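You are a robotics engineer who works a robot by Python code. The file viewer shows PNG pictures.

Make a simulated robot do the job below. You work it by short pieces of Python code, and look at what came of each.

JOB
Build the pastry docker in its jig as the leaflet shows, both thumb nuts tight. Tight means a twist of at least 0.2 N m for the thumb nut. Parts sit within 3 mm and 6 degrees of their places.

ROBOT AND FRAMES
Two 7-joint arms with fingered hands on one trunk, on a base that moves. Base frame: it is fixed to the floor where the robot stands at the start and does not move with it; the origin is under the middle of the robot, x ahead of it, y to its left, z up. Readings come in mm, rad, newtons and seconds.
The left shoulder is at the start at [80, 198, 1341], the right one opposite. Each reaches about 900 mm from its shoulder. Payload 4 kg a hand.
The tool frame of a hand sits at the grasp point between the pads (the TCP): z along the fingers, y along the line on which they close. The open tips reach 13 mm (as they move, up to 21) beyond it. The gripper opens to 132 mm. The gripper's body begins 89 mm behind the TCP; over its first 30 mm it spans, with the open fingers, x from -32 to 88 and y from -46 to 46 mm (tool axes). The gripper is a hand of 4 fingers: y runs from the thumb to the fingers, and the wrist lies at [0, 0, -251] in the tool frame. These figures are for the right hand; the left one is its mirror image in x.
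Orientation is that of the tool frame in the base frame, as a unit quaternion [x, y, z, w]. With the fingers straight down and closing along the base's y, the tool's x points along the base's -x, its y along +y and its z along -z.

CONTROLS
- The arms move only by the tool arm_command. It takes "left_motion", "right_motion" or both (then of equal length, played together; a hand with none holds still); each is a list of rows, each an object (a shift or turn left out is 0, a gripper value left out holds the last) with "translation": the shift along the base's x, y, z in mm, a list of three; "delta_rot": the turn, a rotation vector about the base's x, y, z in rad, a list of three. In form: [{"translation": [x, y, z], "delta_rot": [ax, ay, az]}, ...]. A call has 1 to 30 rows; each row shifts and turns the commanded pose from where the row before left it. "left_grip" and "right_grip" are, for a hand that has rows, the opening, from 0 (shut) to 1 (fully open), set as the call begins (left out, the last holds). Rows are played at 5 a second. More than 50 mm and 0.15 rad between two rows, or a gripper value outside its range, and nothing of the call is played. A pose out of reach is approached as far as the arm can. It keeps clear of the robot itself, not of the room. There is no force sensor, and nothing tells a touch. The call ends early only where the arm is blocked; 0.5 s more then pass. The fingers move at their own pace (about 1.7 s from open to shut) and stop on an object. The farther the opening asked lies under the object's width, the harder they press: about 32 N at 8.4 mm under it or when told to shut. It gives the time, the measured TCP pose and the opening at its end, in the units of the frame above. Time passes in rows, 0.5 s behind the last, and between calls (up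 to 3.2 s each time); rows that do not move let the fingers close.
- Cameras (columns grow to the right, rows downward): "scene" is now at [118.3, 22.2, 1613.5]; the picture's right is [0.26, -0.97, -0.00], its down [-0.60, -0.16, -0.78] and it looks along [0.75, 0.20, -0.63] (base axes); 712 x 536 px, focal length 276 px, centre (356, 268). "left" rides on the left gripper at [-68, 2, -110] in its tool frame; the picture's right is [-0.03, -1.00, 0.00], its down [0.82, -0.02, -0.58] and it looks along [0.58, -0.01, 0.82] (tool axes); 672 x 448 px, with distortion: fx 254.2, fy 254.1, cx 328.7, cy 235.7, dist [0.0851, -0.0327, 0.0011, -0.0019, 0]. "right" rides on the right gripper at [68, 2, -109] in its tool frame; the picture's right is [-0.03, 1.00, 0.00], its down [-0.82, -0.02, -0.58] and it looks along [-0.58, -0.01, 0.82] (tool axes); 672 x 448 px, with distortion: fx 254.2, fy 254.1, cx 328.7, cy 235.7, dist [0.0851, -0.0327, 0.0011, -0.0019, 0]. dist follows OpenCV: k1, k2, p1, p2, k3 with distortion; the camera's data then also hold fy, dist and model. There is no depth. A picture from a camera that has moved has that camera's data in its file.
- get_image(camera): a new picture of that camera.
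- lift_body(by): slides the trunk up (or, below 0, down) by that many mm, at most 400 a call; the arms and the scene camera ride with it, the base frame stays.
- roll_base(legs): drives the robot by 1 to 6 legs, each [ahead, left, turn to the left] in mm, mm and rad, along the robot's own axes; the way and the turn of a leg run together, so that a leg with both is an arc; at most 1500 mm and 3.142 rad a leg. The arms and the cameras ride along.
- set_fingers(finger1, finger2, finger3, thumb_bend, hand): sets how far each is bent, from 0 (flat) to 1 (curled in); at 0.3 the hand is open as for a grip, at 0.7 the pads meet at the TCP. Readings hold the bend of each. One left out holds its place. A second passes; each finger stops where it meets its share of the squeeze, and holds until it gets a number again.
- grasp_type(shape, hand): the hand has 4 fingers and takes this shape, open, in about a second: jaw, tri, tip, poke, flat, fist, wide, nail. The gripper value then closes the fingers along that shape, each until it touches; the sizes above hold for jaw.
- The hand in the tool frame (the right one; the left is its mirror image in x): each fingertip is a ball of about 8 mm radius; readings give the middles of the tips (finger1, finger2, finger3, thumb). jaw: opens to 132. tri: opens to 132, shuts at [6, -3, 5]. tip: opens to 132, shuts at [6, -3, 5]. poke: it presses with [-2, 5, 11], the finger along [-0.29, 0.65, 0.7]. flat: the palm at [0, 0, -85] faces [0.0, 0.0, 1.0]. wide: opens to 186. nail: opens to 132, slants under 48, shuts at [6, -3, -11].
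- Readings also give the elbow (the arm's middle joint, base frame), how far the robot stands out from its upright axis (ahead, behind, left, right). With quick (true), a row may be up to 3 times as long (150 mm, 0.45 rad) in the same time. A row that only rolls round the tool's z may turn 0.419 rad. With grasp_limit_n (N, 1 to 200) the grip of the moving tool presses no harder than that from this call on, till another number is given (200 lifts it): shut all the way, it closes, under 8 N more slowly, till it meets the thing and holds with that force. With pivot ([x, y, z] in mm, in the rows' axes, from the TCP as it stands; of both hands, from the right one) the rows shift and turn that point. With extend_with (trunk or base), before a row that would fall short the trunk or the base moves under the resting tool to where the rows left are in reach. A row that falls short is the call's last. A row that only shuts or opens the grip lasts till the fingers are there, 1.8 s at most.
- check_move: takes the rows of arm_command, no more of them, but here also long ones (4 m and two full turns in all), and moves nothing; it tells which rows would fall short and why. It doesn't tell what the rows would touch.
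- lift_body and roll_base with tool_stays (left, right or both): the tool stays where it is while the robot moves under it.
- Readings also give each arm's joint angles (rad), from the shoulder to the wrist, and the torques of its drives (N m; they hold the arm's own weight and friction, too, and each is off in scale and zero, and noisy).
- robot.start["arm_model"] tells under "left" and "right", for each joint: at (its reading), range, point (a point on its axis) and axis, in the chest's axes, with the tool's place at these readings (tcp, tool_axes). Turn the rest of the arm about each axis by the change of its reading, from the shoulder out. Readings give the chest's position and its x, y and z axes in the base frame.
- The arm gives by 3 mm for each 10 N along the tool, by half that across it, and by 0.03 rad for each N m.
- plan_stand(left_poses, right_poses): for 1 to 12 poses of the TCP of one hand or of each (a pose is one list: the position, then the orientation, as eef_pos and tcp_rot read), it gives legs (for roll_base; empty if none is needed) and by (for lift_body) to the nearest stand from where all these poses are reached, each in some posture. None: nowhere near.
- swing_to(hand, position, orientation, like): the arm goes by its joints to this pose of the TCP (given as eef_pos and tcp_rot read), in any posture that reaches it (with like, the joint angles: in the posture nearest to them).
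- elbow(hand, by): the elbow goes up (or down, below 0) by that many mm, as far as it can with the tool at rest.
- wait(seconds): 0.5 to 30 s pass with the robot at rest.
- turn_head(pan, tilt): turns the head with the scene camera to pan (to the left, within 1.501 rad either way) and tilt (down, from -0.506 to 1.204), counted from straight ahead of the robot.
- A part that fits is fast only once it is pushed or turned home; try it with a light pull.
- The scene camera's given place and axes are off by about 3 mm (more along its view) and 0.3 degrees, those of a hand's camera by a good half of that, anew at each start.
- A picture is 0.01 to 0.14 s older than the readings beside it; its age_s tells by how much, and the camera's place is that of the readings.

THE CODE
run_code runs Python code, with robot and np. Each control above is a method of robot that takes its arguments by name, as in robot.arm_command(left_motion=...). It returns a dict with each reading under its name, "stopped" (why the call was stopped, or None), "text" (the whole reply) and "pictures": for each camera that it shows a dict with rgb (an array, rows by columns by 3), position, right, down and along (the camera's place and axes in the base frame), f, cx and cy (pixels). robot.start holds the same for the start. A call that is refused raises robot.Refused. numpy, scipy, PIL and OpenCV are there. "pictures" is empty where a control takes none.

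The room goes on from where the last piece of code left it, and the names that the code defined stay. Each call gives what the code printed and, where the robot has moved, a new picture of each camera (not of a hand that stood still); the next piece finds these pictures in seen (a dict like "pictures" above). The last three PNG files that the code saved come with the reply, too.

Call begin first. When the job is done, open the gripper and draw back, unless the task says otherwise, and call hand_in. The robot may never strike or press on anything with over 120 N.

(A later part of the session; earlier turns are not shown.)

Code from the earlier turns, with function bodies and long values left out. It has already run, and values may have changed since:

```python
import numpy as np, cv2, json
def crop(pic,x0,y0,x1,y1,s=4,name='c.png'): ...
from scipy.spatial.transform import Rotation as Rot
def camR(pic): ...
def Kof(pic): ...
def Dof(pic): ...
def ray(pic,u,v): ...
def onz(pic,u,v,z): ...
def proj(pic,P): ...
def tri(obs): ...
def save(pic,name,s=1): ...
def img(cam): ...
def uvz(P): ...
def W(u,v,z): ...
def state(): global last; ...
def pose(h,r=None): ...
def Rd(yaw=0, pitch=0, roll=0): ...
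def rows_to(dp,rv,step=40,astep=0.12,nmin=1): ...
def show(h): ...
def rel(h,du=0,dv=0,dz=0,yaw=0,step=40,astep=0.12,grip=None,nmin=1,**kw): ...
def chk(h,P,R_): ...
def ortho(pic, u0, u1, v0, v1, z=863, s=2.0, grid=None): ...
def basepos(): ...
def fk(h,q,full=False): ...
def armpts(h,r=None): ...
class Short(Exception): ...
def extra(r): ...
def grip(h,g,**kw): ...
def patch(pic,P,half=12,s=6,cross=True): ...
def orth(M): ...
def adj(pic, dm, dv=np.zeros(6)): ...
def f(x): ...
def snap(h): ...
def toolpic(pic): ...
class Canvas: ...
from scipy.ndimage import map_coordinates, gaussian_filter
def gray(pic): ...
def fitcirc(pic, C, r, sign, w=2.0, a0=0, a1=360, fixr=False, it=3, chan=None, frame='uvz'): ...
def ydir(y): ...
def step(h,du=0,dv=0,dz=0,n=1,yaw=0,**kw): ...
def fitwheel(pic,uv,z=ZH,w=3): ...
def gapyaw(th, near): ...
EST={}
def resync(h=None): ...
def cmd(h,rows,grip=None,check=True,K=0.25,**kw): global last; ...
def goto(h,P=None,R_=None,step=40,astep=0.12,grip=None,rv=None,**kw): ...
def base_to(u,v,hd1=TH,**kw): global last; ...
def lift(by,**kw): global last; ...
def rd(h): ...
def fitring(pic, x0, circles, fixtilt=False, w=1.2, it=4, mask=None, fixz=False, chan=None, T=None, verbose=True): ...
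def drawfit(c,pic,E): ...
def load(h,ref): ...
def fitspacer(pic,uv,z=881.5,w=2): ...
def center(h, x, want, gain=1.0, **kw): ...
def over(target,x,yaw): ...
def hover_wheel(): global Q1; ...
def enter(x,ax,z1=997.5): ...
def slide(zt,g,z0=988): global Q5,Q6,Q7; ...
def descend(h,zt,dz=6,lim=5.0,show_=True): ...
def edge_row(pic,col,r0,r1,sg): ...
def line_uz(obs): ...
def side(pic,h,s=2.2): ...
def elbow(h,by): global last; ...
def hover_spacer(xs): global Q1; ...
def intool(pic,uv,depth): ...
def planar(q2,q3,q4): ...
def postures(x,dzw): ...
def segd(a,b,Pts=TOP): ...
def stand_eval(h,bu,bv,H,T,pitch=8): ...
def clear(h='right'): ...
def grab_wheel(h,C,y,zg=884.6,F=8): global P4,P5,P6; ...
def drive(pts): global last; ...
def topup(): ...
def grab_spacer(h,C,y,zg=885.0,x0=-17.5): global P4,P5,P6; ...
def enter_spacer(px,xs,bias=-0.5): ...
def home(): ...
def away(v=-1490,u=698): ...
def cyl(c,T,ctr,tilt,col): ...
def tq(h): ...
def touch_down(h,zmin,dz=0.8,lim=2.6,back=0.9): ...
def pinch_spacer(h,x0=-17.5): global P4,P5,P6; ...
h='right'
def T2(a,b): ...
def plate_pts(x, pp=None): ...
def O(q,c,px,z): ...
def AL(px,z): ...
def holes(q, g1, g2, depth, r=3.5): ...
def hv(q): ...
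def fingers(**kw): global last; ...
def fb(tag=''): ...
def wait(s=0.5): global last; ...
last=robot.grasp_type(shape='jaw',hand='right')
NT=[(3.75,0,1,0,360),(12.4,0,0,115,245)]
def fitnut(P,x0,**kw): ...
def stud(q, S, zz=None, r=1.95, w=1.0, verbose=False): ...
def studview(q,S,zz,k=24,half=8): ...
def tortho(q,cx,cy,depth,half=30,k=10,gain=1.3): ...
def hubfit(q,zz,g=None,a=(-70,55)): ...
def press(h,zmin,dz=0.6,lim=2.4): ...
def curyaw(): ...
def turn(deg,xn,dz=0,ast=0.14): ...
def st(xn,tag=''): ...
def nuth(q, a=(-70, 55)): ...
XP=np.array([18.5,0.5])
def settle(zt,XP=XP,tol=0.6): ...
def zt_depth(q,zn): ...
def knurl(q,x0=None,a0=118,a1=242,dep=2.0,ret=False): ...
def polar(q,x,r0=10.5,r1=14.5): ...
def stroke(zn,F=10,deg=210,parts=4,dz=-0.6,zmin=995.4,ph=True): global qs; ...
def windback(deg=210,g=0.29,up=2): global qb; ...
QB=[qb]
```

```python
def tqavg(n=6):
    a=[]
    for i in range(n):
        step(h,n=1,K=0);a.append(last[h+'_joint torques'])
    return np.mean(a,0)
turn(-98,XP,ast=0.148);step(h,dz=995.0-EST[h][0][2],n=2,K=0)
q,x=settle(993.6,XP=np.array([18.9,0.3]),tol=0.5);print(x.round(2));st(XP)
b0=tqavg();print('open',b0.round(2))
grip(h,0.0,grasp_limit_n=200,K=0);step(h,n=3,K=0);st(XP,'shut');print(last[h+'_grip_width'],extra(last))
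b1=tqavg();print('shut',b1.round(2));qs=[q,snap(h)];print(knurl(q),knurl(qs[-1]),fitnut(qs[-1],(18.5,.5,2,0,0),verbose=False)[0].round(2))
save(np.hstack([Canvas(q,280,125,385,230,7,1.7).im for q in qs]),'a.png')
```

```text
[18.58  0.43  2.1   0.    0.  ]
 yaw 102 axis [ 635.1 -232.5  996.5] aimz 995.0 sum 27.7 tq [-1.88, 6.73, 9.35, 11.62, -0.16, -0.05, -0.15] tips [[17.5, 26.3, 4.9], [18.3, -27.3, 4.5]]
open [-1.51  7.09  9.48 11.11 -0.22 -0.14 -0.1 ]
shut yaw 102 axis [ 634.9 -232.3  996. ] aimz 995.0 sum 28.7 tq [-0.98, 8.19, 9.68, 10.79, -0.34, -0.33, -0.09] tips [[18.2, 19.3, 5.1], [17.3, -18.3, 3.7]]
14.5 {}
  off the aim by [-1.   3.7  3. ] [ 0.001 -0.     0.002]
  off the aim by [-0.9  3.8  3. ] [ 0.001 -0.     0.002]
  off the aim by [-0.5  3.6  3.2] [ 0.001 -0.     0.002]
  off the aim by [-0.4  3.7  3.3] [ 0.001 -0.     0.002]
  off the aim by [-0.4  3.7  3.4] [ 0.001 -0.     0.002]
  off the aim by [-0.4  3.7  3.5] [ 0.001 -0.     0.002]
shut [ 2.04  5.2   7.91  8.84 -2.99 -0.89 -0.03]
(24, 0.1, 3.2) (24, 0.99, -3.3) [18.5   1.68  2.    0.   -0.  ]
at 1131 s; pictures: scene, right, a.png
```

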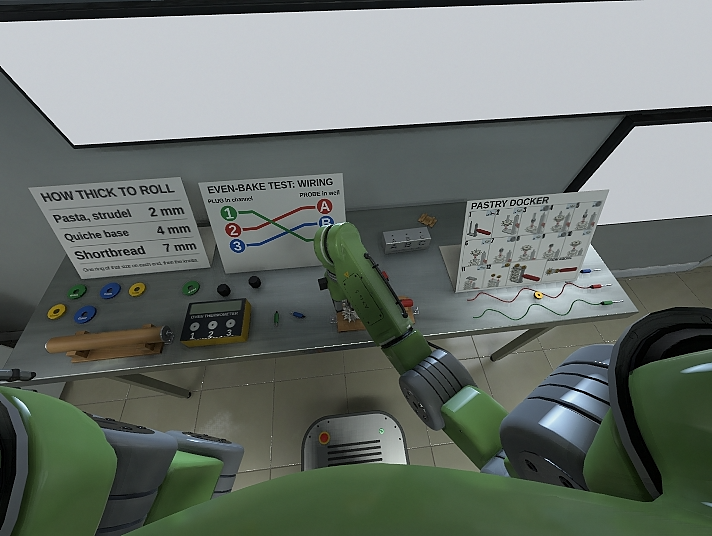

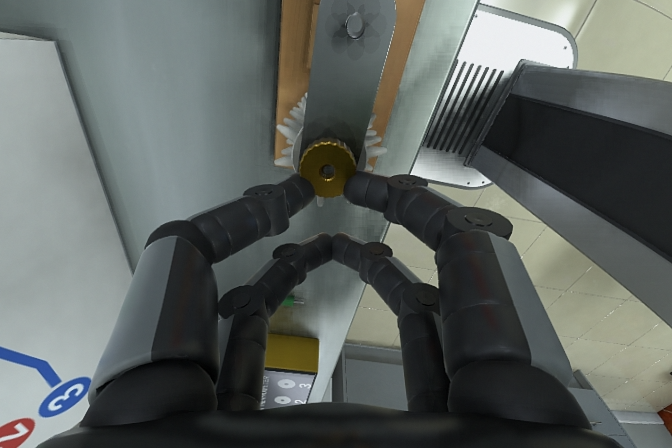

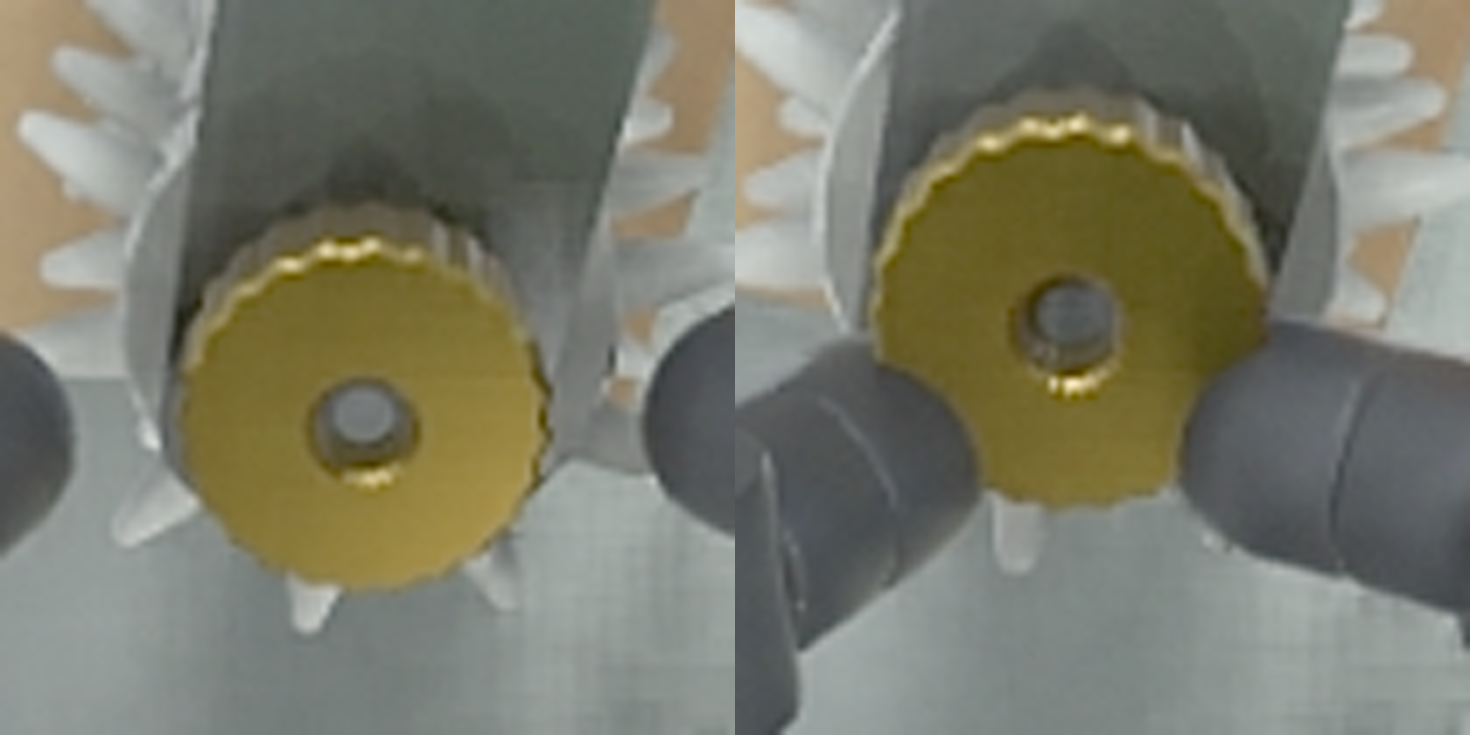

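```python
rd(h)
grip(h,0.29,grasp_limit_n=10,K=0);step(h,n=2,K=0);st(XP,'open');q2=snap(h)
save(np.hstack([Canvas(q,250,0,420,230,3.5,1.5).im for q in (qs[0],qs[1],q2)]),'a.png');print(knurl(q2),fitnut(q2,(18.5,.5,2,0,0),verbose=False)[0].round(2))
```

```text
meas [ 630.5 -208.9  998.5] aim [ 630.9 -212.6  995. ] tq [1.64, 4.96, 7.65, 8.72, -2.96, -0.91, -0.06] w 13.9 tips [12.8, 3.2, 5.0, 3.4, -4.1, 5.3, -15.6, 2.6]
open yaw 102 axis [ 634.2 -232.2  995.9] aimz 995.0 sum 27.8 tq [-1.66, 6.85, 9.86, 11.04, -0.17, -0.19, -0.01] tips [[18.3, 26.6, 4.8], [18.9, -27.2, 5.7]]
(24, 0.16, 5.0) [19.21 -0.34  2.   -0.    0.  ]
at 1133 s; pictures: scene, right, a.png
```

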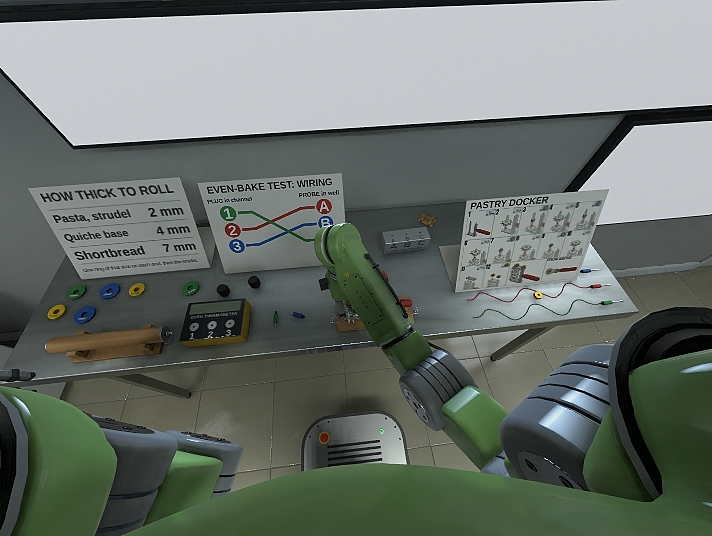

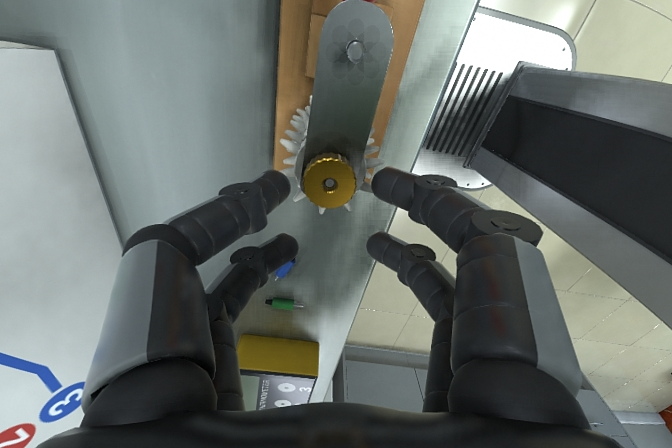

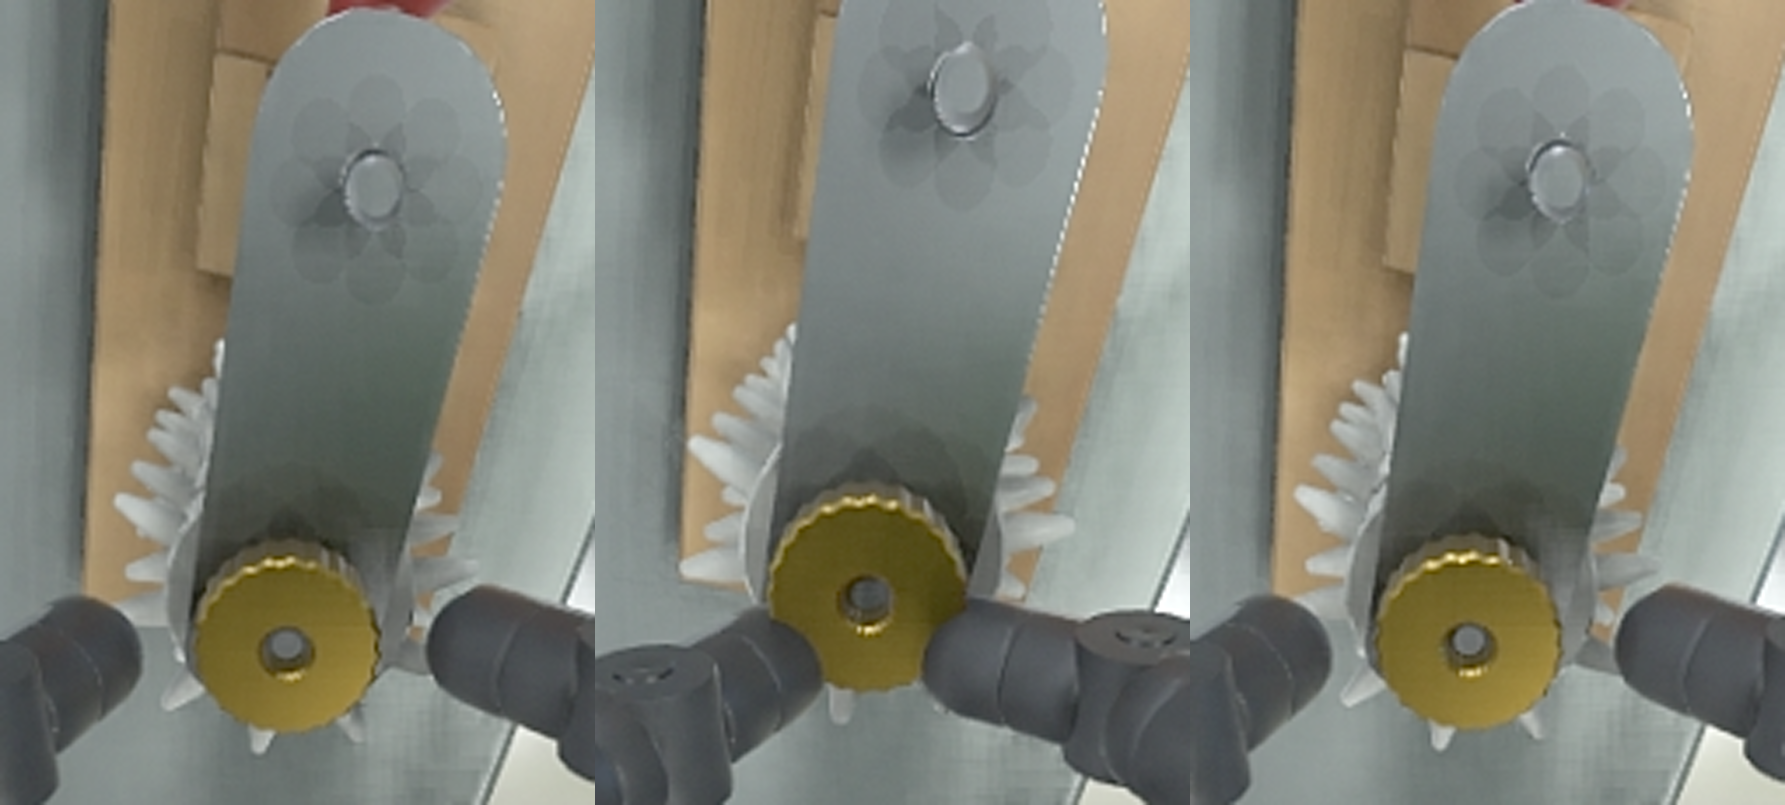

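```python
def jac(P_tool):
    q=np.array(last[h+'_joint angles'],float);t0,R0_=fk(h,q)[:2];R0_=np.array(R0_.as_matrix() if hasattr(R0_,'as_matrix') else R0_);J=[]
    for i in range(7):
        q2=q.copy();q2[i]+=1e-4;t1,R1=fk(h,q2)[:2];R1=np.array(R1.as_matrix() if hasattr(R1,'as_matrix') else R1)
        dp=((t1+R1@P_tool)-(t0+R0_@P_tool))/1e-4/1000;dr=Rot.from_matrix(R1@R0_.T).as_rotvec()/1e-4
        J.append(np.r_[R0_.T@dp,R0_.T@dr])
    return np.array(J)
def wrench(dt,P=(18.5,0.3,5)):
    # force (tool axes) and twist about the nut's axis that the hand puts on the nut
    J=jac(np.array(P,float));w=1/np.array([.5,.5,.5,.5,.09,.09,.05])
    A=np.vstack([J*w[:,None],np.diag([0,0,0,1/0.1,1/0.1,0])]);b=np.r_[np.array(dt)*w,np.zeros(6)]
    return np.linalg.lstsq(A,b,rcond=None)[0]
print(jac(np.array([18.5,0.3,5])).round(3))
print('when it crept out',wrench(b1-b0).round(2))
```

```text
[[ 0.384 -0.089 -0.     0.001  0.002  1.   ]
 [-0.12  -0.426 -0.393  0.963 -0.27  -0.   ]
 [-0.076 -0.271 -0.441  0.963 -0.27  -0.   ]
 [-0.052 -0.184 -0.295  0.963 -0.27  -0.   ]
 [-0.233  0.059  0.017 -0.256 -0.91  -0.327]
 [-0.138  0.183  0.01  -0.678 -0.539  0.5  ]
 [-0.     0.018  0.     0.    -0.     1.   ]]
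when it crept out [12.64  5.46 -2.39 -0.03  0.06 -0.02]
at 1133 s; pictures: none, as the robot has not moved
```

```python
def findnut(q,x0=18.5,dep=2.0):
    best=None;T=toolpic(q);g=gaussian_filter(gray(q),0.7);a=np.linspace(0,2*np.pi,32,endpoint=False)
    xs,ys=np.meshgrid(np.arange(x0-12,x0+12,0.5),np.arange(-5,5.1,0.5));xs=xs.ravel();ys=ys.ravel()
    rgb=q['rgb'].astype(float);br=gaussian_filter((rgb[...,0]+rgb[...,1]-2*rgb[...,2])/(rgb.sum(2)+20),0.7)
    def ring(im,r):
        Pp=np.stack([xs[:,None]+r*np.cos(a),ys[:,None]+r*np.sin(a),dep+0*xs[:,None]+0*a],-1).reshape(-1,3);m=proj(T,Pp)
        return map_coordinates(im,[m[:,1],m[:,0]],order=1).reshape(len(xs),-1).mean(1)
    sc=ring(br,5)+ring(br,7)+0.5*ring(br,9)-ring(br,1.2)-0.5*ring(br,2.4);k=sc.argmax()
    return fitring(q,(xs[k],ys[k],dep,0,0),NT,fixtilt=True,fixz=True,w=1.2,verbose=False)[0]
def obs(tag,b,n=3,x0=18.5):
    t=tqavg(n);q=snap(h);x=findnut(q,x0);w=wrench(t-b,(x0,0.3,5));k=knurl(q,x)
    print(tag,'yaw %.1f'%curyaw(),'nut',x[:2].round(1),'knurl',k[1:],'F',w[:3].round(1),'twist %.2f'%w[5],'q7 %.2f'%(t-b)[6],'z %.1f'%pose(h)[0][2],'tips',np.array(last[h+'_fingertips'])[[0,3] if x0>0 else [1,2]].round(1).tolist())
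    return q,x,w
step(h,dz=993.3-EST[h][0][2],n=2,K=0)
q,x=settle(993.6,XP=np.array([18.0,0.0]),tol=0.4);print(x.round(2))
b0=tqavg(6);qs=[obs('open',b0,1)[0]]
grip(h,0.0,grasp_limit_n=16,K=0);q,x,w=obs('shut',b0);qs.append(q)
q,x,w=obs('shut',b0);qs.append(q)
save(np.hstack([Canvas(q,285,135,380,225,6,1.7).im for q in qs]),'a.png')
```

```text
[18.13  0.12  0.55  0.    0.  ]
open yaw 102.0 nut [17.4  0.1] knurl (0.14, 4.1) F [-0.  -0.7  0.9] twist 0.10 q7 0.09 z 995.0 tips [[18.3, 26.6, 4.8], [18.9, -27.2, 5.7]]
shut yaw 102.0 nut [17.9 -1.2] knurl (0.07, 4.2) F [ 1.3  0.5 -0.8] twist -0.05 q7 -0.04 z 995.0 tips [[18.4, 17.2, 4.9], [17.9, -19.7, 4.6]]
shut yaw 102.0 nut [17.9 -0.9] knurl (0.09, 5.4) F [ 1.4 -0.2  0. ] twist -0.08 q7 -0.09 z 995.0 tips [[18.4, 17.2, 4.9], [17.9, -19.7, 4.6]]
at 1141 s; pictures: scene, right, a.png
```

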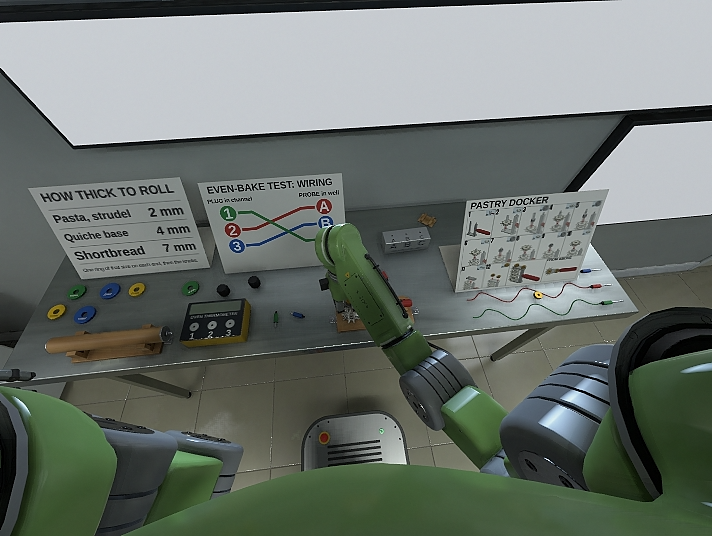

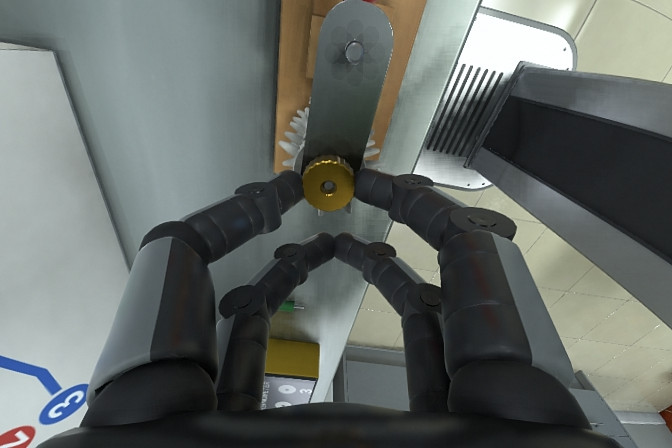

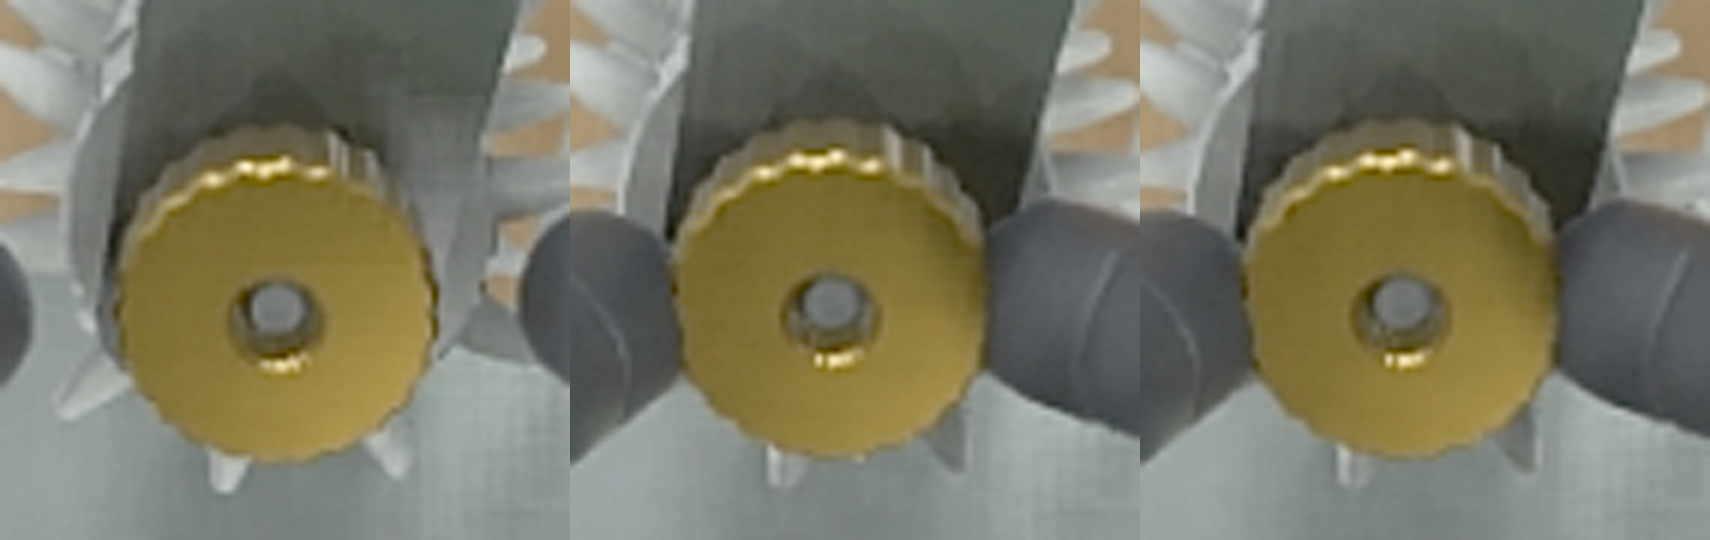

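```python
XT=np.array([18.0,-0.5])
def twist(b,steps,deg=5,x0=18.5,XT=XT,lim=2.5):
    global qs
    qs=[];xs=None
    for i in range(steps):
        turn(-deg,XT);q,x,w=obs('',b,3,x0);qs.append(q)
        if abs(x[0]-XT[0])>lim or np.hypot(w[0],w[1])>7: print('drift');break
    r0=135 if x0>0 else 200
    save(np.hstack([Canvas(q,295,r0+5,370,r0+85,4.5,1.7).im for q in qs]),'a.png')
twist(b0,4,5)
```

```text
yaw 97.0 nut [17.9  0.1] knurl (0.12, 1.9) F [ 1.   0.4 -1.6] twist -0.01 q7 -0.01 z 994.8 tips [[18.4, 17.2, 4.9], [17.8, -17.3, 5.3]]
 yaw 92.0 nut [18.4 -1. ] knurl (0.15, -5.9) F [-0.1 -0.6 -0.5] twist 0.04 q7 0.03 z 994.3 tips [[18.4, 17.2, 4.9], [17.7, -19.6, 5.2]]
 yaw 87.0 nut [18.3 -0.6] knurl (0.15, 6.1) F [-0.2 -0.7 -0.7] twist 0.01 q7 -0.01 z 994.4 tips [[18.4, 17.2, 4.9], [17.8, -18.0, 4.7]]
 yaw 82.0 nut [18.  -1.1] knurl (0.2, 0.0) F [-0.1  0.  -1. ] twist 0.05 q7 0.05 z 994.2 tips [[16.9, 15.5, 5.3], [19.0, -18.1, 4.6]]
at 1149 s; pictures: scene, right, a.png
```

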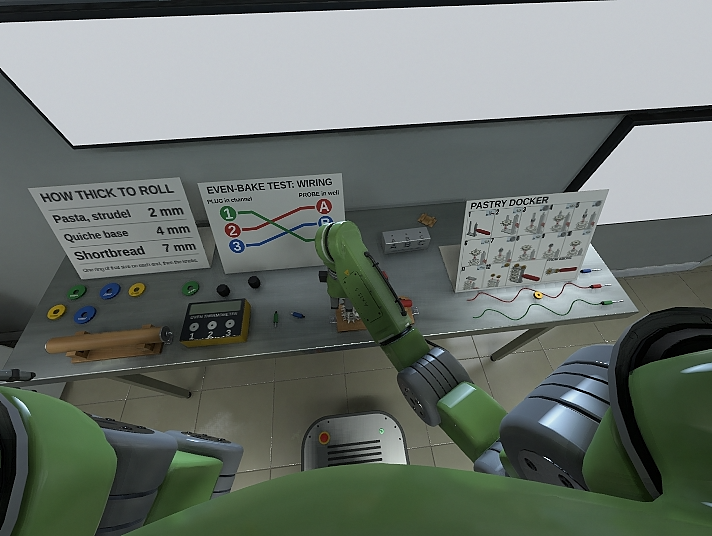

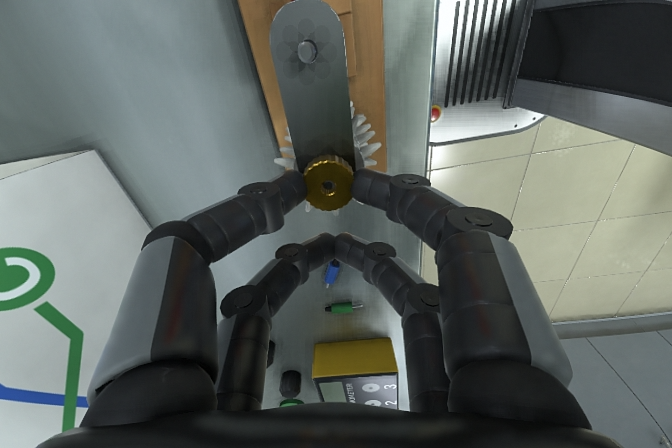

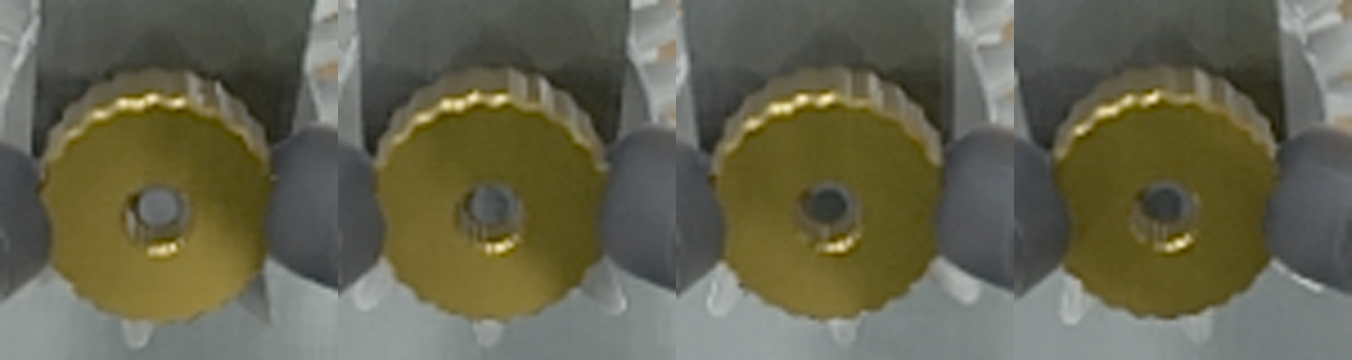

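```python
def tqs(n=12):
    a=[]
    for i in range(n):
        step(h,n=1,K=0);a.append(last[h+'_joint torques'])
    return np.array(a)
A1=tqs(12);print(A1[:,6],A1.mean(0).round(3));fb()
q1=snap(h);print(findnut(q1).round(1))
grip(h,0.29,K=0);A2=tqs(12);print(A2[:,6],A2.mean(0).round(3))
turn(-5,XT);A3=tqs(8);print('free cw',A3[:,6],A3.mean(0).round(3))
turn(10,XT);A4=tqs(8);print('free ccw',A4[:,6],A4.mean(0).round(3))
print(wrench(A1.mean(0)-A2.mean(0)).round(3),wrench(A1.mean(0)-A3.mean(0)).round(3))
```

```text
[-0.04 -0.02  0.04 -0.01 -0.07 -0.06 -0.01 -0.04 -0.01 -0.02  0.04  0.02] [-1.234  7.861  9.946 11.91  -0.324 -0.05  -0.015]
 t 1152.4 bend [0.65, 0.71, 0.72, 0.63] tips [[15.5, 5.3], [6.9, 4.6], [-2.7, 5.0], [-18.1, 4.6]]
[18.4 -0.7  2.  -0.  -0. ]
[-0.16 -0.11 -0.1  -0.01 -0.07 -0.09 -0.13 -0.14 -0.07 -0.11 -0.1  -0.05] [-1.417  7.666  9.381 11.094 -0.182 -0.123 -0.095]
free cw [-0.14 -0.03 -0.12 -0.13 -0.11 -0.07 -0.07 -0.16] [-1.325  7.671  9.498 10.906 -0.195 -0.088 -0.104]
free ccw [-0.05 -0.07 -0.09 -0.02 -0.09 -0.15 -0.14 -0.05] [-1.402  7.416  9.494 11.11  -0.234 -0.105 -0.082]
[ 0.809  0.657 -2.082  0.01  -0.003  0.066] [ 0.565  0.385 -1.783  0.016 -0.001  0.079]
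at 1164 s; pictures: scene, right
```

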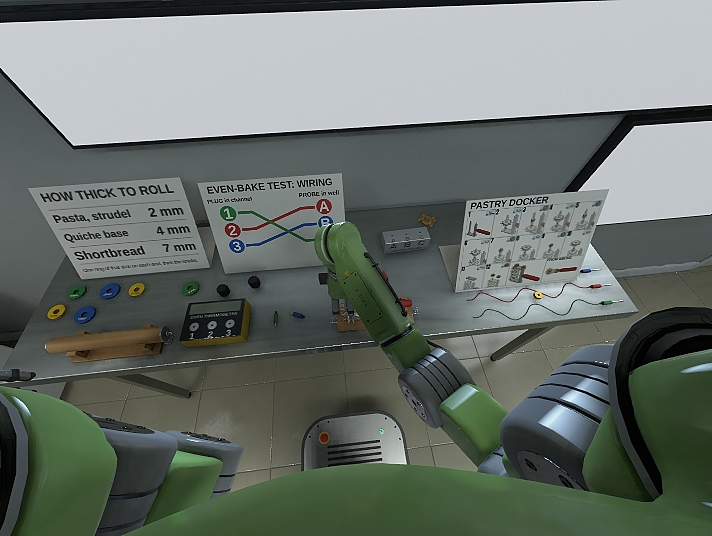

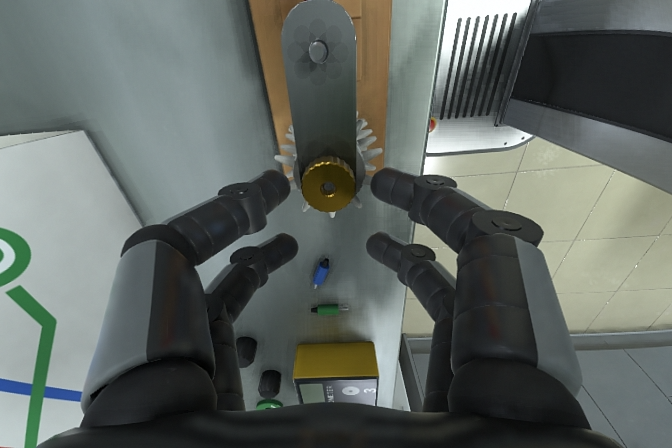

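```python
B0=np.vstack([A2,A3,A4]).mean(0)
turn(10,XT);q,x=settle(993.6,XP=np.array([18.0,0.0]),tol=0.4);print(x.round(2))
b0=tqs(6).mean(0);b0[6]=B0[6];K0=[obs('open',b0,1)[0]]
grip(h,0.0,grasp_limit_n=24,K=0);q,x,w=obs('shut',b0,2);K0.append(q)
if abs(x[0]-18)<2 and np.hypot(w[0],w[1])<6:
    q,x,w=obs('shut',b0,4);K0.append(q)
    if abs(x[0]-18)<2 and np.hypot(w[0],w[1])<6: twist(b0,3,5);K0+=qs
    A1=tqs(8);print(wrench(A1.mean(0)-b0).round(2),A1[:,6])
grip(h,0.29,K=0);K0.append(obs('open',b0,2)[0])
save(np.hstack([Canvas(q,290,135,370,225,3.2,1.7).im for q in K0]),'a.png')
```

```text
[17.96 -0.19  0.35  0.   -0.  ]
open yaw 97.0 nut [17.5 -0.2] knurl (0.11, -0.3) F [-0.  -0.3  0.3] twist -0.05 q7 -0.06 z 994.8 tips [[17.7, 25.9, 4.9], [17.6, -27.0, 5.8]]
shut yaw 97.0 nut [17.3 -0.6] knurl (0.13, -2.8) F [ 0.1 -0.4 -0.6] twist -0.14 q7 -0.14 z 994.3 tips [[17.7, 17.0, 4.8], [19.5, -17.1, 4.7]]
shut yaw 97.0 nut [17.4 -0.6] knurl (0.17, -2.9) F [-0.  -0.6 -1.2] twist -0.07 q7 -0.08 z 994.3 tips [[17.7, 17.0, 4.8], [19.5, -17.1, 4.7]]
 yaw 92.0 nut [17.8  0.2] knurl (0.13, -7.0) F [-0.1 -0.5 -1.8] twist 0.05 q7 0.04 z 994.5 tips [[17.7, 17.0, 4.8], [18.3, -17.0, 3.8]]
 yaw 87.0 nut [17.5 -0.1] knurl (0.18, 3.0) F [-0.1  0.8 -1.1] twist 0.05 q7 0.07 z 993.2 tips [[17.6, 16.3, 3.9], [18.3, -17.0, 3.8]]
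 yaw 82.0 nut [17.6  0. ] knurl (0.16, 0.5) F [ 0.2 -0.3 -1. ] twist 0.14 q7 0.14 z 993.6 tips [[17.6, 16.3, 3.9], [18.3, -17.0, 3.8]]
[ 0.23 -0.17 -1.55 -0.    0.    0.15] [0.04 0.   0.05 0.11 0.13 0.04 0.04 0.04]
open yaw 82.0 nut [17.9  0.2] knurl (0.15, -2.0) F [ 0.2  0.2 -0.4] twist 0.01 q7 0.01 z 994.0 tips [[18.5, 26.4, 5.3], [18.3, -27.1, 5.1]]
at 1180 s; pictures: scene, right, a.png
```

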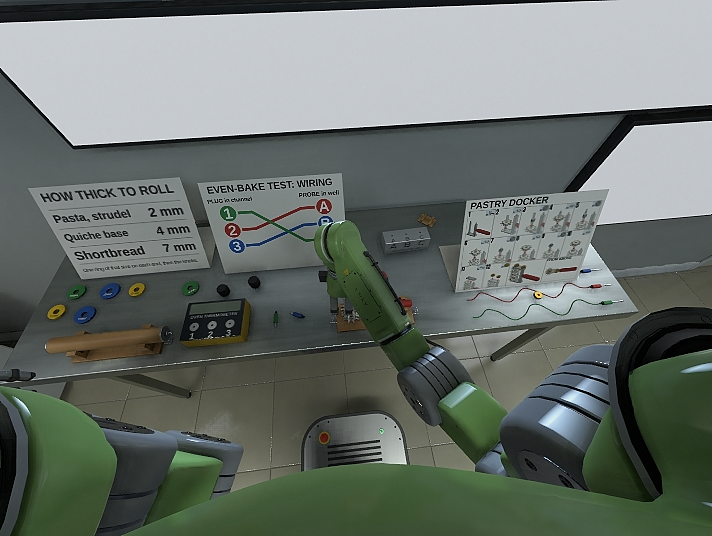

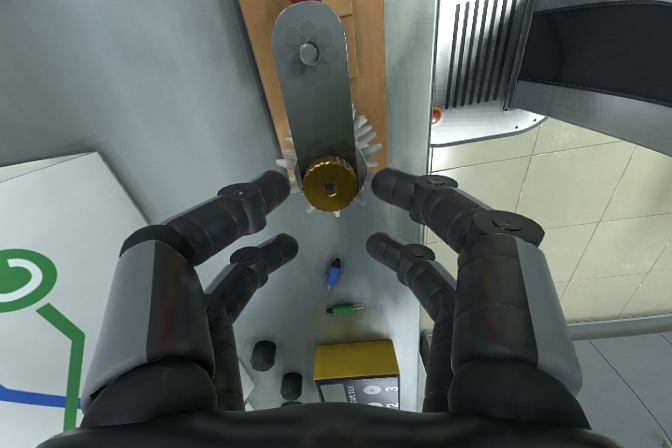

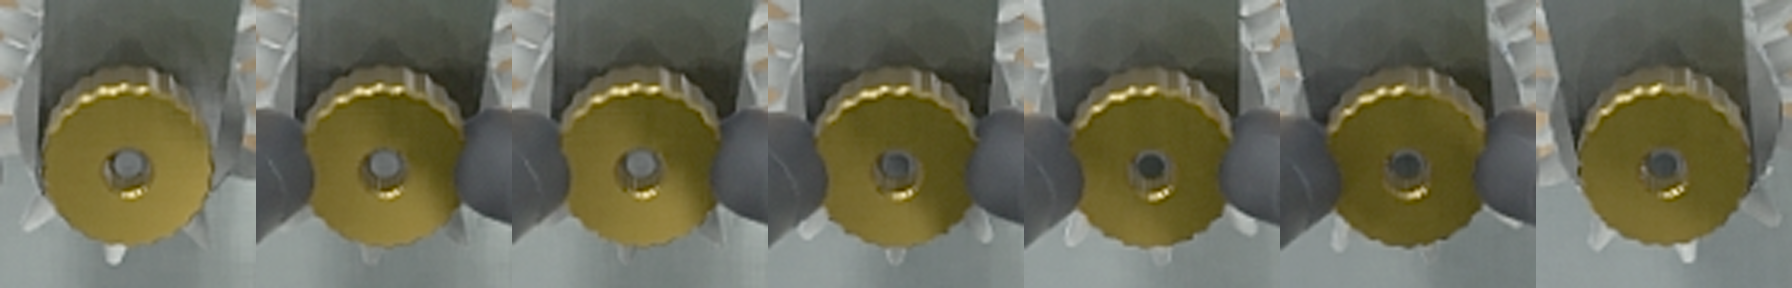

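```python
def tighten(F,y0,steps,deg,x0=18.0,zn=993.6,lim=2.5):
    global K0,b0
    XT=np.array([x0,-0.3])
    d=(y0-curyaw()+180)%360-180
    if abs(d)>0.5: turn(d,XT)
    q,x=settle(zn,XP=np.array([x0,0.0]),tol=0.4)
    b0=tqs(5).mean(0);b0[6]=B0[6];K0=[obs('open',b0,1,x0)[0]]
    grip(h,0.0,grasp_limit_n=F,K=0);q,x,w=obs('shut',b0,3,x0);K0.append(q)
    if abs(x[0]-x0)<2 and np.hypot(w[0],w[1])<6:
        twist(b0,steps,deg,x0,XT,lim);K0+=qs
        A1=tqs(8);print('held',wrench(A1.mean(0)-b0,(x0,0.3,5)).round(2),A1[:,6])
    grip(h,0.29,K=0);K0.append(obs('open',b0,2,x0)[0])
    r0=135 if x0>0 else 200
    save(np.hstack([Canvas(q,290,r0,370,r0+90,2.8,1.7).im for q in K0]),'a.png')
tighten(24,107,5,7)
```

```text
open yaw 107.0 nut [18.2 -0.3] knurl (0.1, -4.5) F [ 0.3  0.7 -1.2] twist -0.01 q7 0.00 z 995.8 tips [[18.5, 26.4, 5.3], [18.3, -27.1, 5.1]]
shut yaw 107.0 nut [21.8 -2. ] knurl (0.04, 6.4) F [ 5.4  2.4 -2.2] twist -0.01 q7 0.03 z 995.6 tips [[17.6, 14.8, 3.6], [17.6, -16.0, 3.5]]
open yaw 107.0 nut [18.3 -0.2] knurl (0.09, -3.7) F [-0.   0.4 -0.3] twist 0.00 q7 0.01 z 995.8 tips [[17.8, 26.4, 4.7], [18.0, -26.4, 5.1]]
at 1191 s; pictures: scene, right, a.png
```

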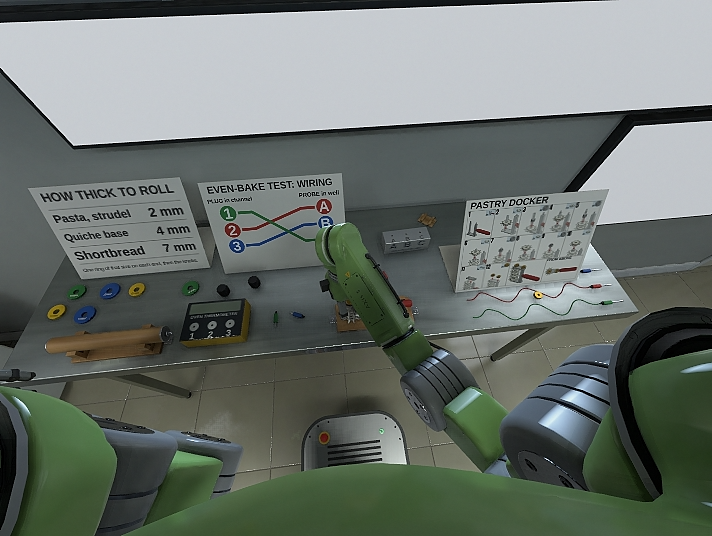

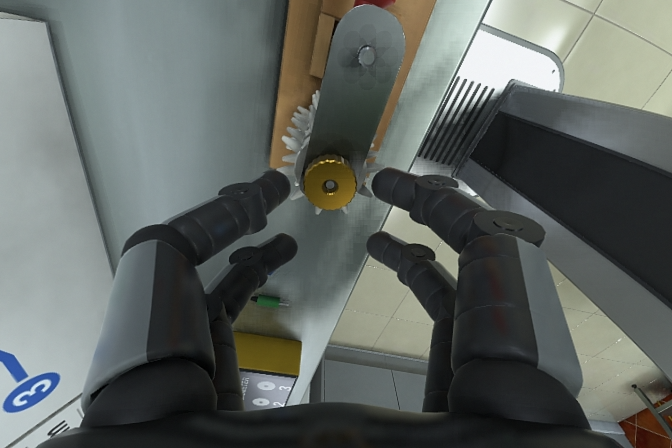

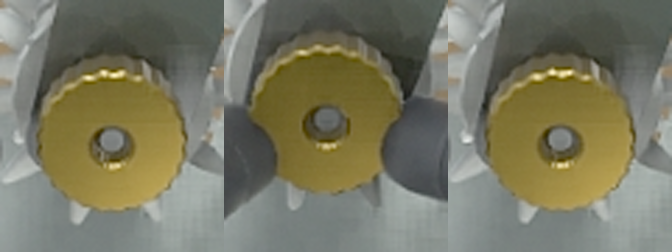

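```python
def setz(zm,tol=0.5):
    for i in range(3):
        zs=[]
        for k in range(2): step(h,n=1,K=0);zs.append(pose(h)[0][2])
        e=zm-np.mean(zs)
        if abs(e)<tol or EST[h][0][2]+e<zm-3.5: break
        step(h,dz=e*0.9,K=0)
    print('z',round(np.mean(zs),1),'aim',round(EST[h][0][2],1))
def tighten(F,y0,steps,deg,x0=17.4,zn=993.6,lim=2.5,zm=994.0):
    global K0,b0
    XT=np.array([x0,-0.3])
    d=(y0-curyaw()+180)%360-180
    if abs(d)>0.5: turn(d,XT)
    setz(zm)
    q,x=settle(zn-1.5,XP=np.array([x0,-0.2]),tol=0.4)
    b0=tqs(5).mean(0);b0[6]=B0[6];K0=[obs('open',b0,1,x0)[0]]
    grip(h,0.0,grasp_limit_n=F,K=0);q,x,w=obs('shut',b0,3,x0);K0.append(q)
    if abs(x[0]-x0)<2 and np.hypot(w[0],w[1])<6:
        twist(b0,steps,deg,x0,XT,lim);K0+=qs
        A1=tqs(8);print('held',wrench(A1.mean(0)-b0,(x0,0.3,5)).round(2),A1[:,6])
    grip(h,0.29,K=0);K0.append(obs('open',b0,2,x0)[0])
    r0=135 if x0>0 else 200
    save(np.hstack([Canvas(q,290,r0,370,r0+90,2.8,1.7).im for q in K0]),'a.png')
tighten(24,103,5,6)
```

```text
z 994.4 aim 993.3
open yaw 103.0 nut [17.7 -0.2] knurl (0.15, 5.7) F [ 0.1 -0.5  0.1] twist 0.03 q7 0.02 z 994.4 tips [[17.8, 26.4, 4.7], [18.0, -26.4, 5.1]]
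  off the aim by [ 2.1 -2.8  5. ] [-0.005 -0.009  0.001]
  off the aim by [ 2.  -1.6  3.8] [-0.001 -0.004  0.003]
shut yaw 103.0 nut [13.   4.5] knurl (0.42, 5.1) F [-4.5 -1.6  4.9] twist 0.04 q7 0.01 z 997.1 tips [[17.0, 5.6, 4.0], [19.8, -3.9, 4.7]]
open yaw 103.0 nut [17.4  0.2] knurl (0.08, 6.2) F [-0.1  0.1  0.3] twist -0.03 q7 -0.04 z 996.1 tips [[18.5, 27.2, 4.5], [18.7, -27.2, 6.7]]
at 1199 s; pictures: scene, right, a.png
```

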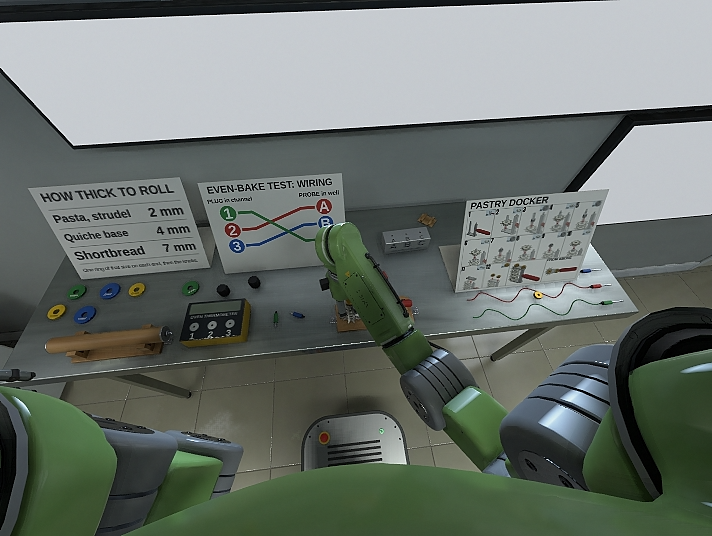

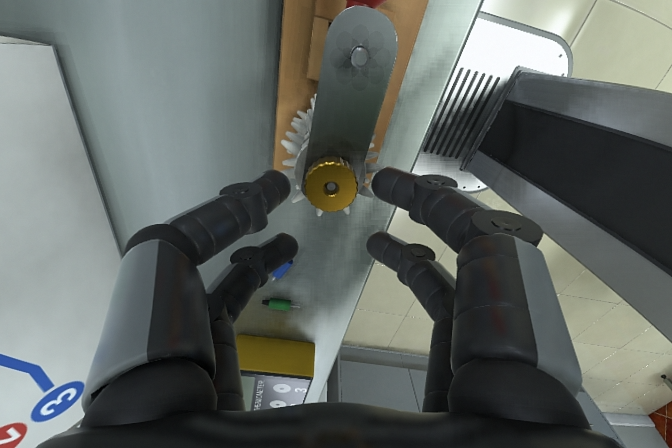

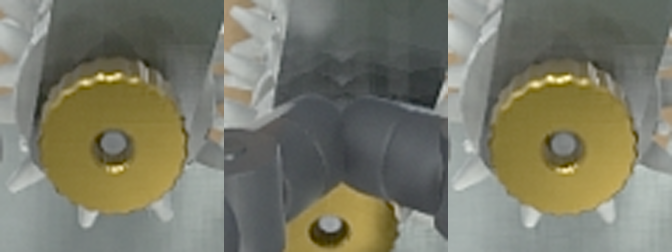

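```python
q,x=settle(993.6,XP=np.array([18.2,0.0]),tol=0.4);print(x.round(2))
step(h,dz=1011-EST[h][0][2],n=3,K=0)
grip(h,0.04,grasp_limit_n=200,K=0);step(h,n=2,K=0);fb()
q=snap(h);dep=pose(h)[0][2]-993.6
x,E=fitring(q,(18.2,0,dep,0,0),[(12.3,0,0,-60,60)],fixtilt=True,fixz=True,w=1.5)
c=Canvas(q,285,125,380,225,8,1.7);drawfit(c,q,E);c.save('a.png');st(XP)
```

```text
[18.04 -0.75  0.75 -0.    0.  ]
 t 1204.3 bend [0.68, 0.69, 0.69, 0.69] tips [[11.4, 5.0], [10.3, 5.1], [-10.1, 5.2], [-10.8, 4.3]]
in hand [18.7   0.33 19.8  -0.   -0.  ] med px 0.21
 yaw 103 axis [ 634.2 -232.6 1013.4] aimz 1011.0 sum 27.3 tq [-0.79, 6.99, 9.72, 10.62, -0.24, -0.08, -0.12] tips [[17.8, 11.4, 5.0], [17.8, -10.8, 4.3]]
at 1204 s; pictures: scene, right, a.png
```

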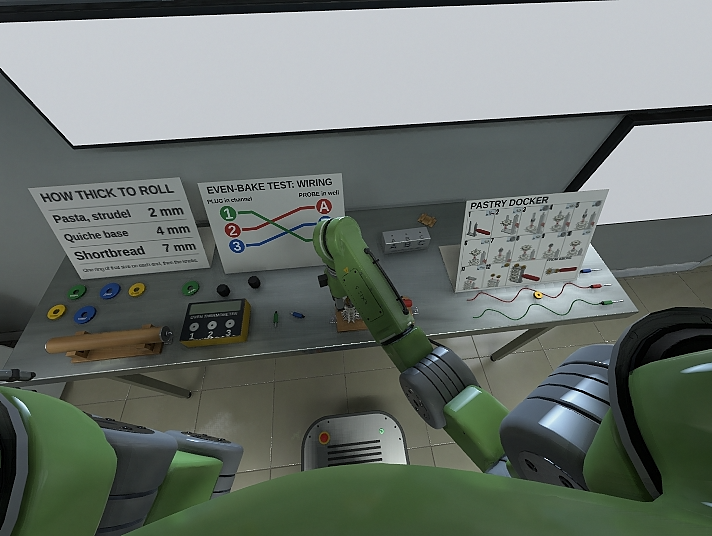

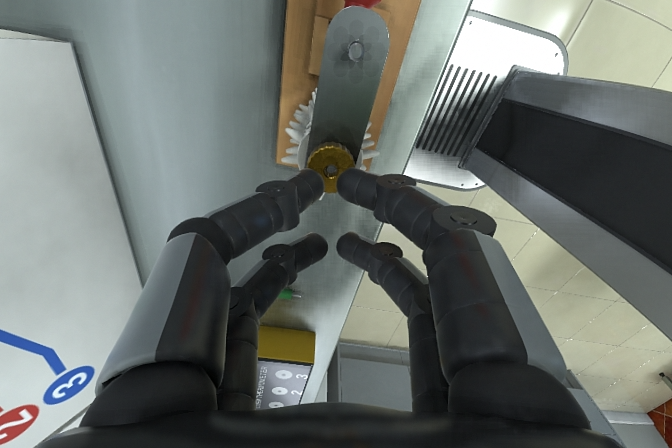

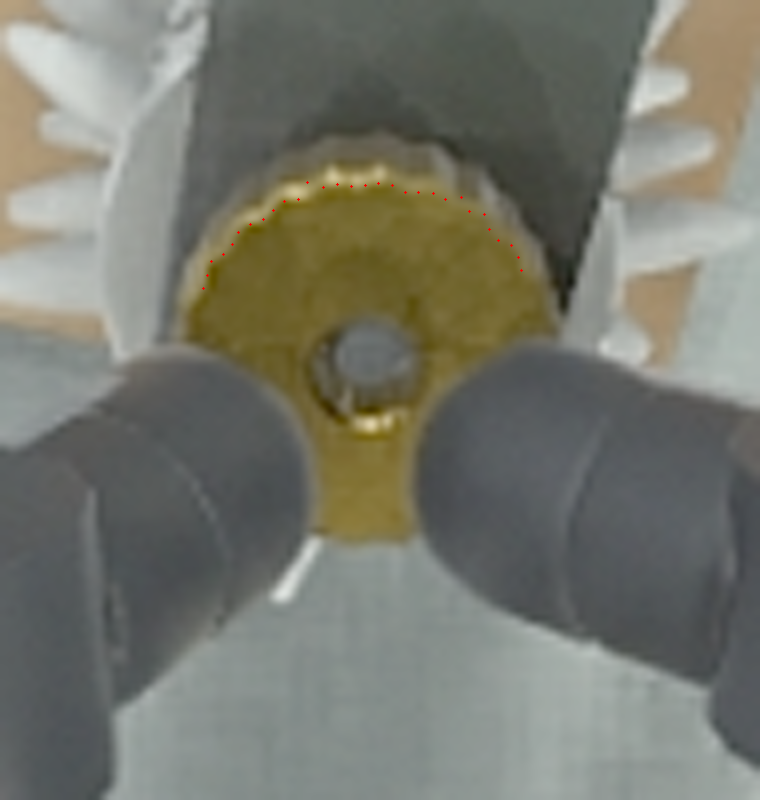

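```python
resync(h);b0=tqs(6).mean(0);b0[6]=B0[6]
HOLE=[(3.75,0,1,0,360)]
def cmdq(rows,**kw):
    global last
    last=robot.arm_command(right_motion=rows,**kw)
    p_,R_=EST[h];pv=np.array(kw.get('pivot',[0,0,0]),float)
    for r_ in rows:
        dR=Rot.from_rotvec(r_.get('delta_rot',[0,0,0]));pv2=dR.apply(pv)
        p_=p_+pv+np.array(r_.get('translation',[0,0,0]))-pv2;pv=pv2;R_=dR*R_
    EST[h]=[p_,R_];e=extra(last)
    if e: print('NOTE',e)
    if last['stopped']: print('STOPPED',last['stopped']);raise Short(last['stopped'])
    return np.array(last[h+'_joint torques'])
def tqq(n): return np.mean([cmdq([{'translation':[0,0,0]}]) for i in range(n)],0)
def rep(t,tag='',x0=18.0):
    w=wrench(t-b0,(x0,0,12));p_,R_=pose(h)
    print(tag,'yaw %.1f aim %.1f'%(curyaw(),EST[h][0][2]),'axis',uvz(p_+R_.apply([x0,0,0])).round(1),'F',w[:3].round(1),'twist %.2f'%w[5],'tips',np.array(last[h+'_fingertips'])[[0,3] if x0>0 else [1,2]].round(1).tolist());return w
def pressto(F,dz=2,zmin=985,x0=18.0):
    while EST[h][0][2]>zmin:
        w=rep(cmdq([{'translation':[0,0,-dz]}]),x0=x0)
        if w[2]>F or np.hypot(w[0],w[1])>8: break
    return w
cmdq([{'translation':[0,0,-4]}]);w=pressto(13)
q=snap(h);Canvas(q,285,125,380,225,8,1.7).save('a.png')
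```

```text
yaw 103.2 aim 1007.4 axis [ 636.2 -230.4 1007.7] F [-0.9 -1.7  2.8] twist 0.09 tips [[18.5, 8.9, 5.3], [17.8, -10.8, 4.3]]
 yaw 103.2 aim 1005.4 axis [ 636.9 -230.3 1007.1] F [-0.4 -1.7  6.5] twist 0.05 tips [[18.1, 11.1, 5.3], [17.8, -10.8, 4.3]]
 yaw 103.2 aim 1003.4 axis [ 636.8 -230.5 1007.3] F [ 0.9 -2.   8.7] twist -0.03 tips [[17.5, 11.0, 5.1], [17.7, -11.2, 5.8]]
 yaw 103.2 aim 1001.4 axis [ 636.9 -230.5 1007.2] F [ 2.6 -0.9 11. ] twist -0.06 tips [[17.8, 10.1, 4.3], [17.7, -11.2, 5.8]]
 yaw 103.2 aim 999.4 axis [ 637.1 -230.4 1007.5] F [-0.5 -5.6 17.9] twist 0.11 tips [[18.4, 9.1, 4.8], [19.0, -10.6, 4.8]]
at 1210 s; pictures: scene, right, a.png
```

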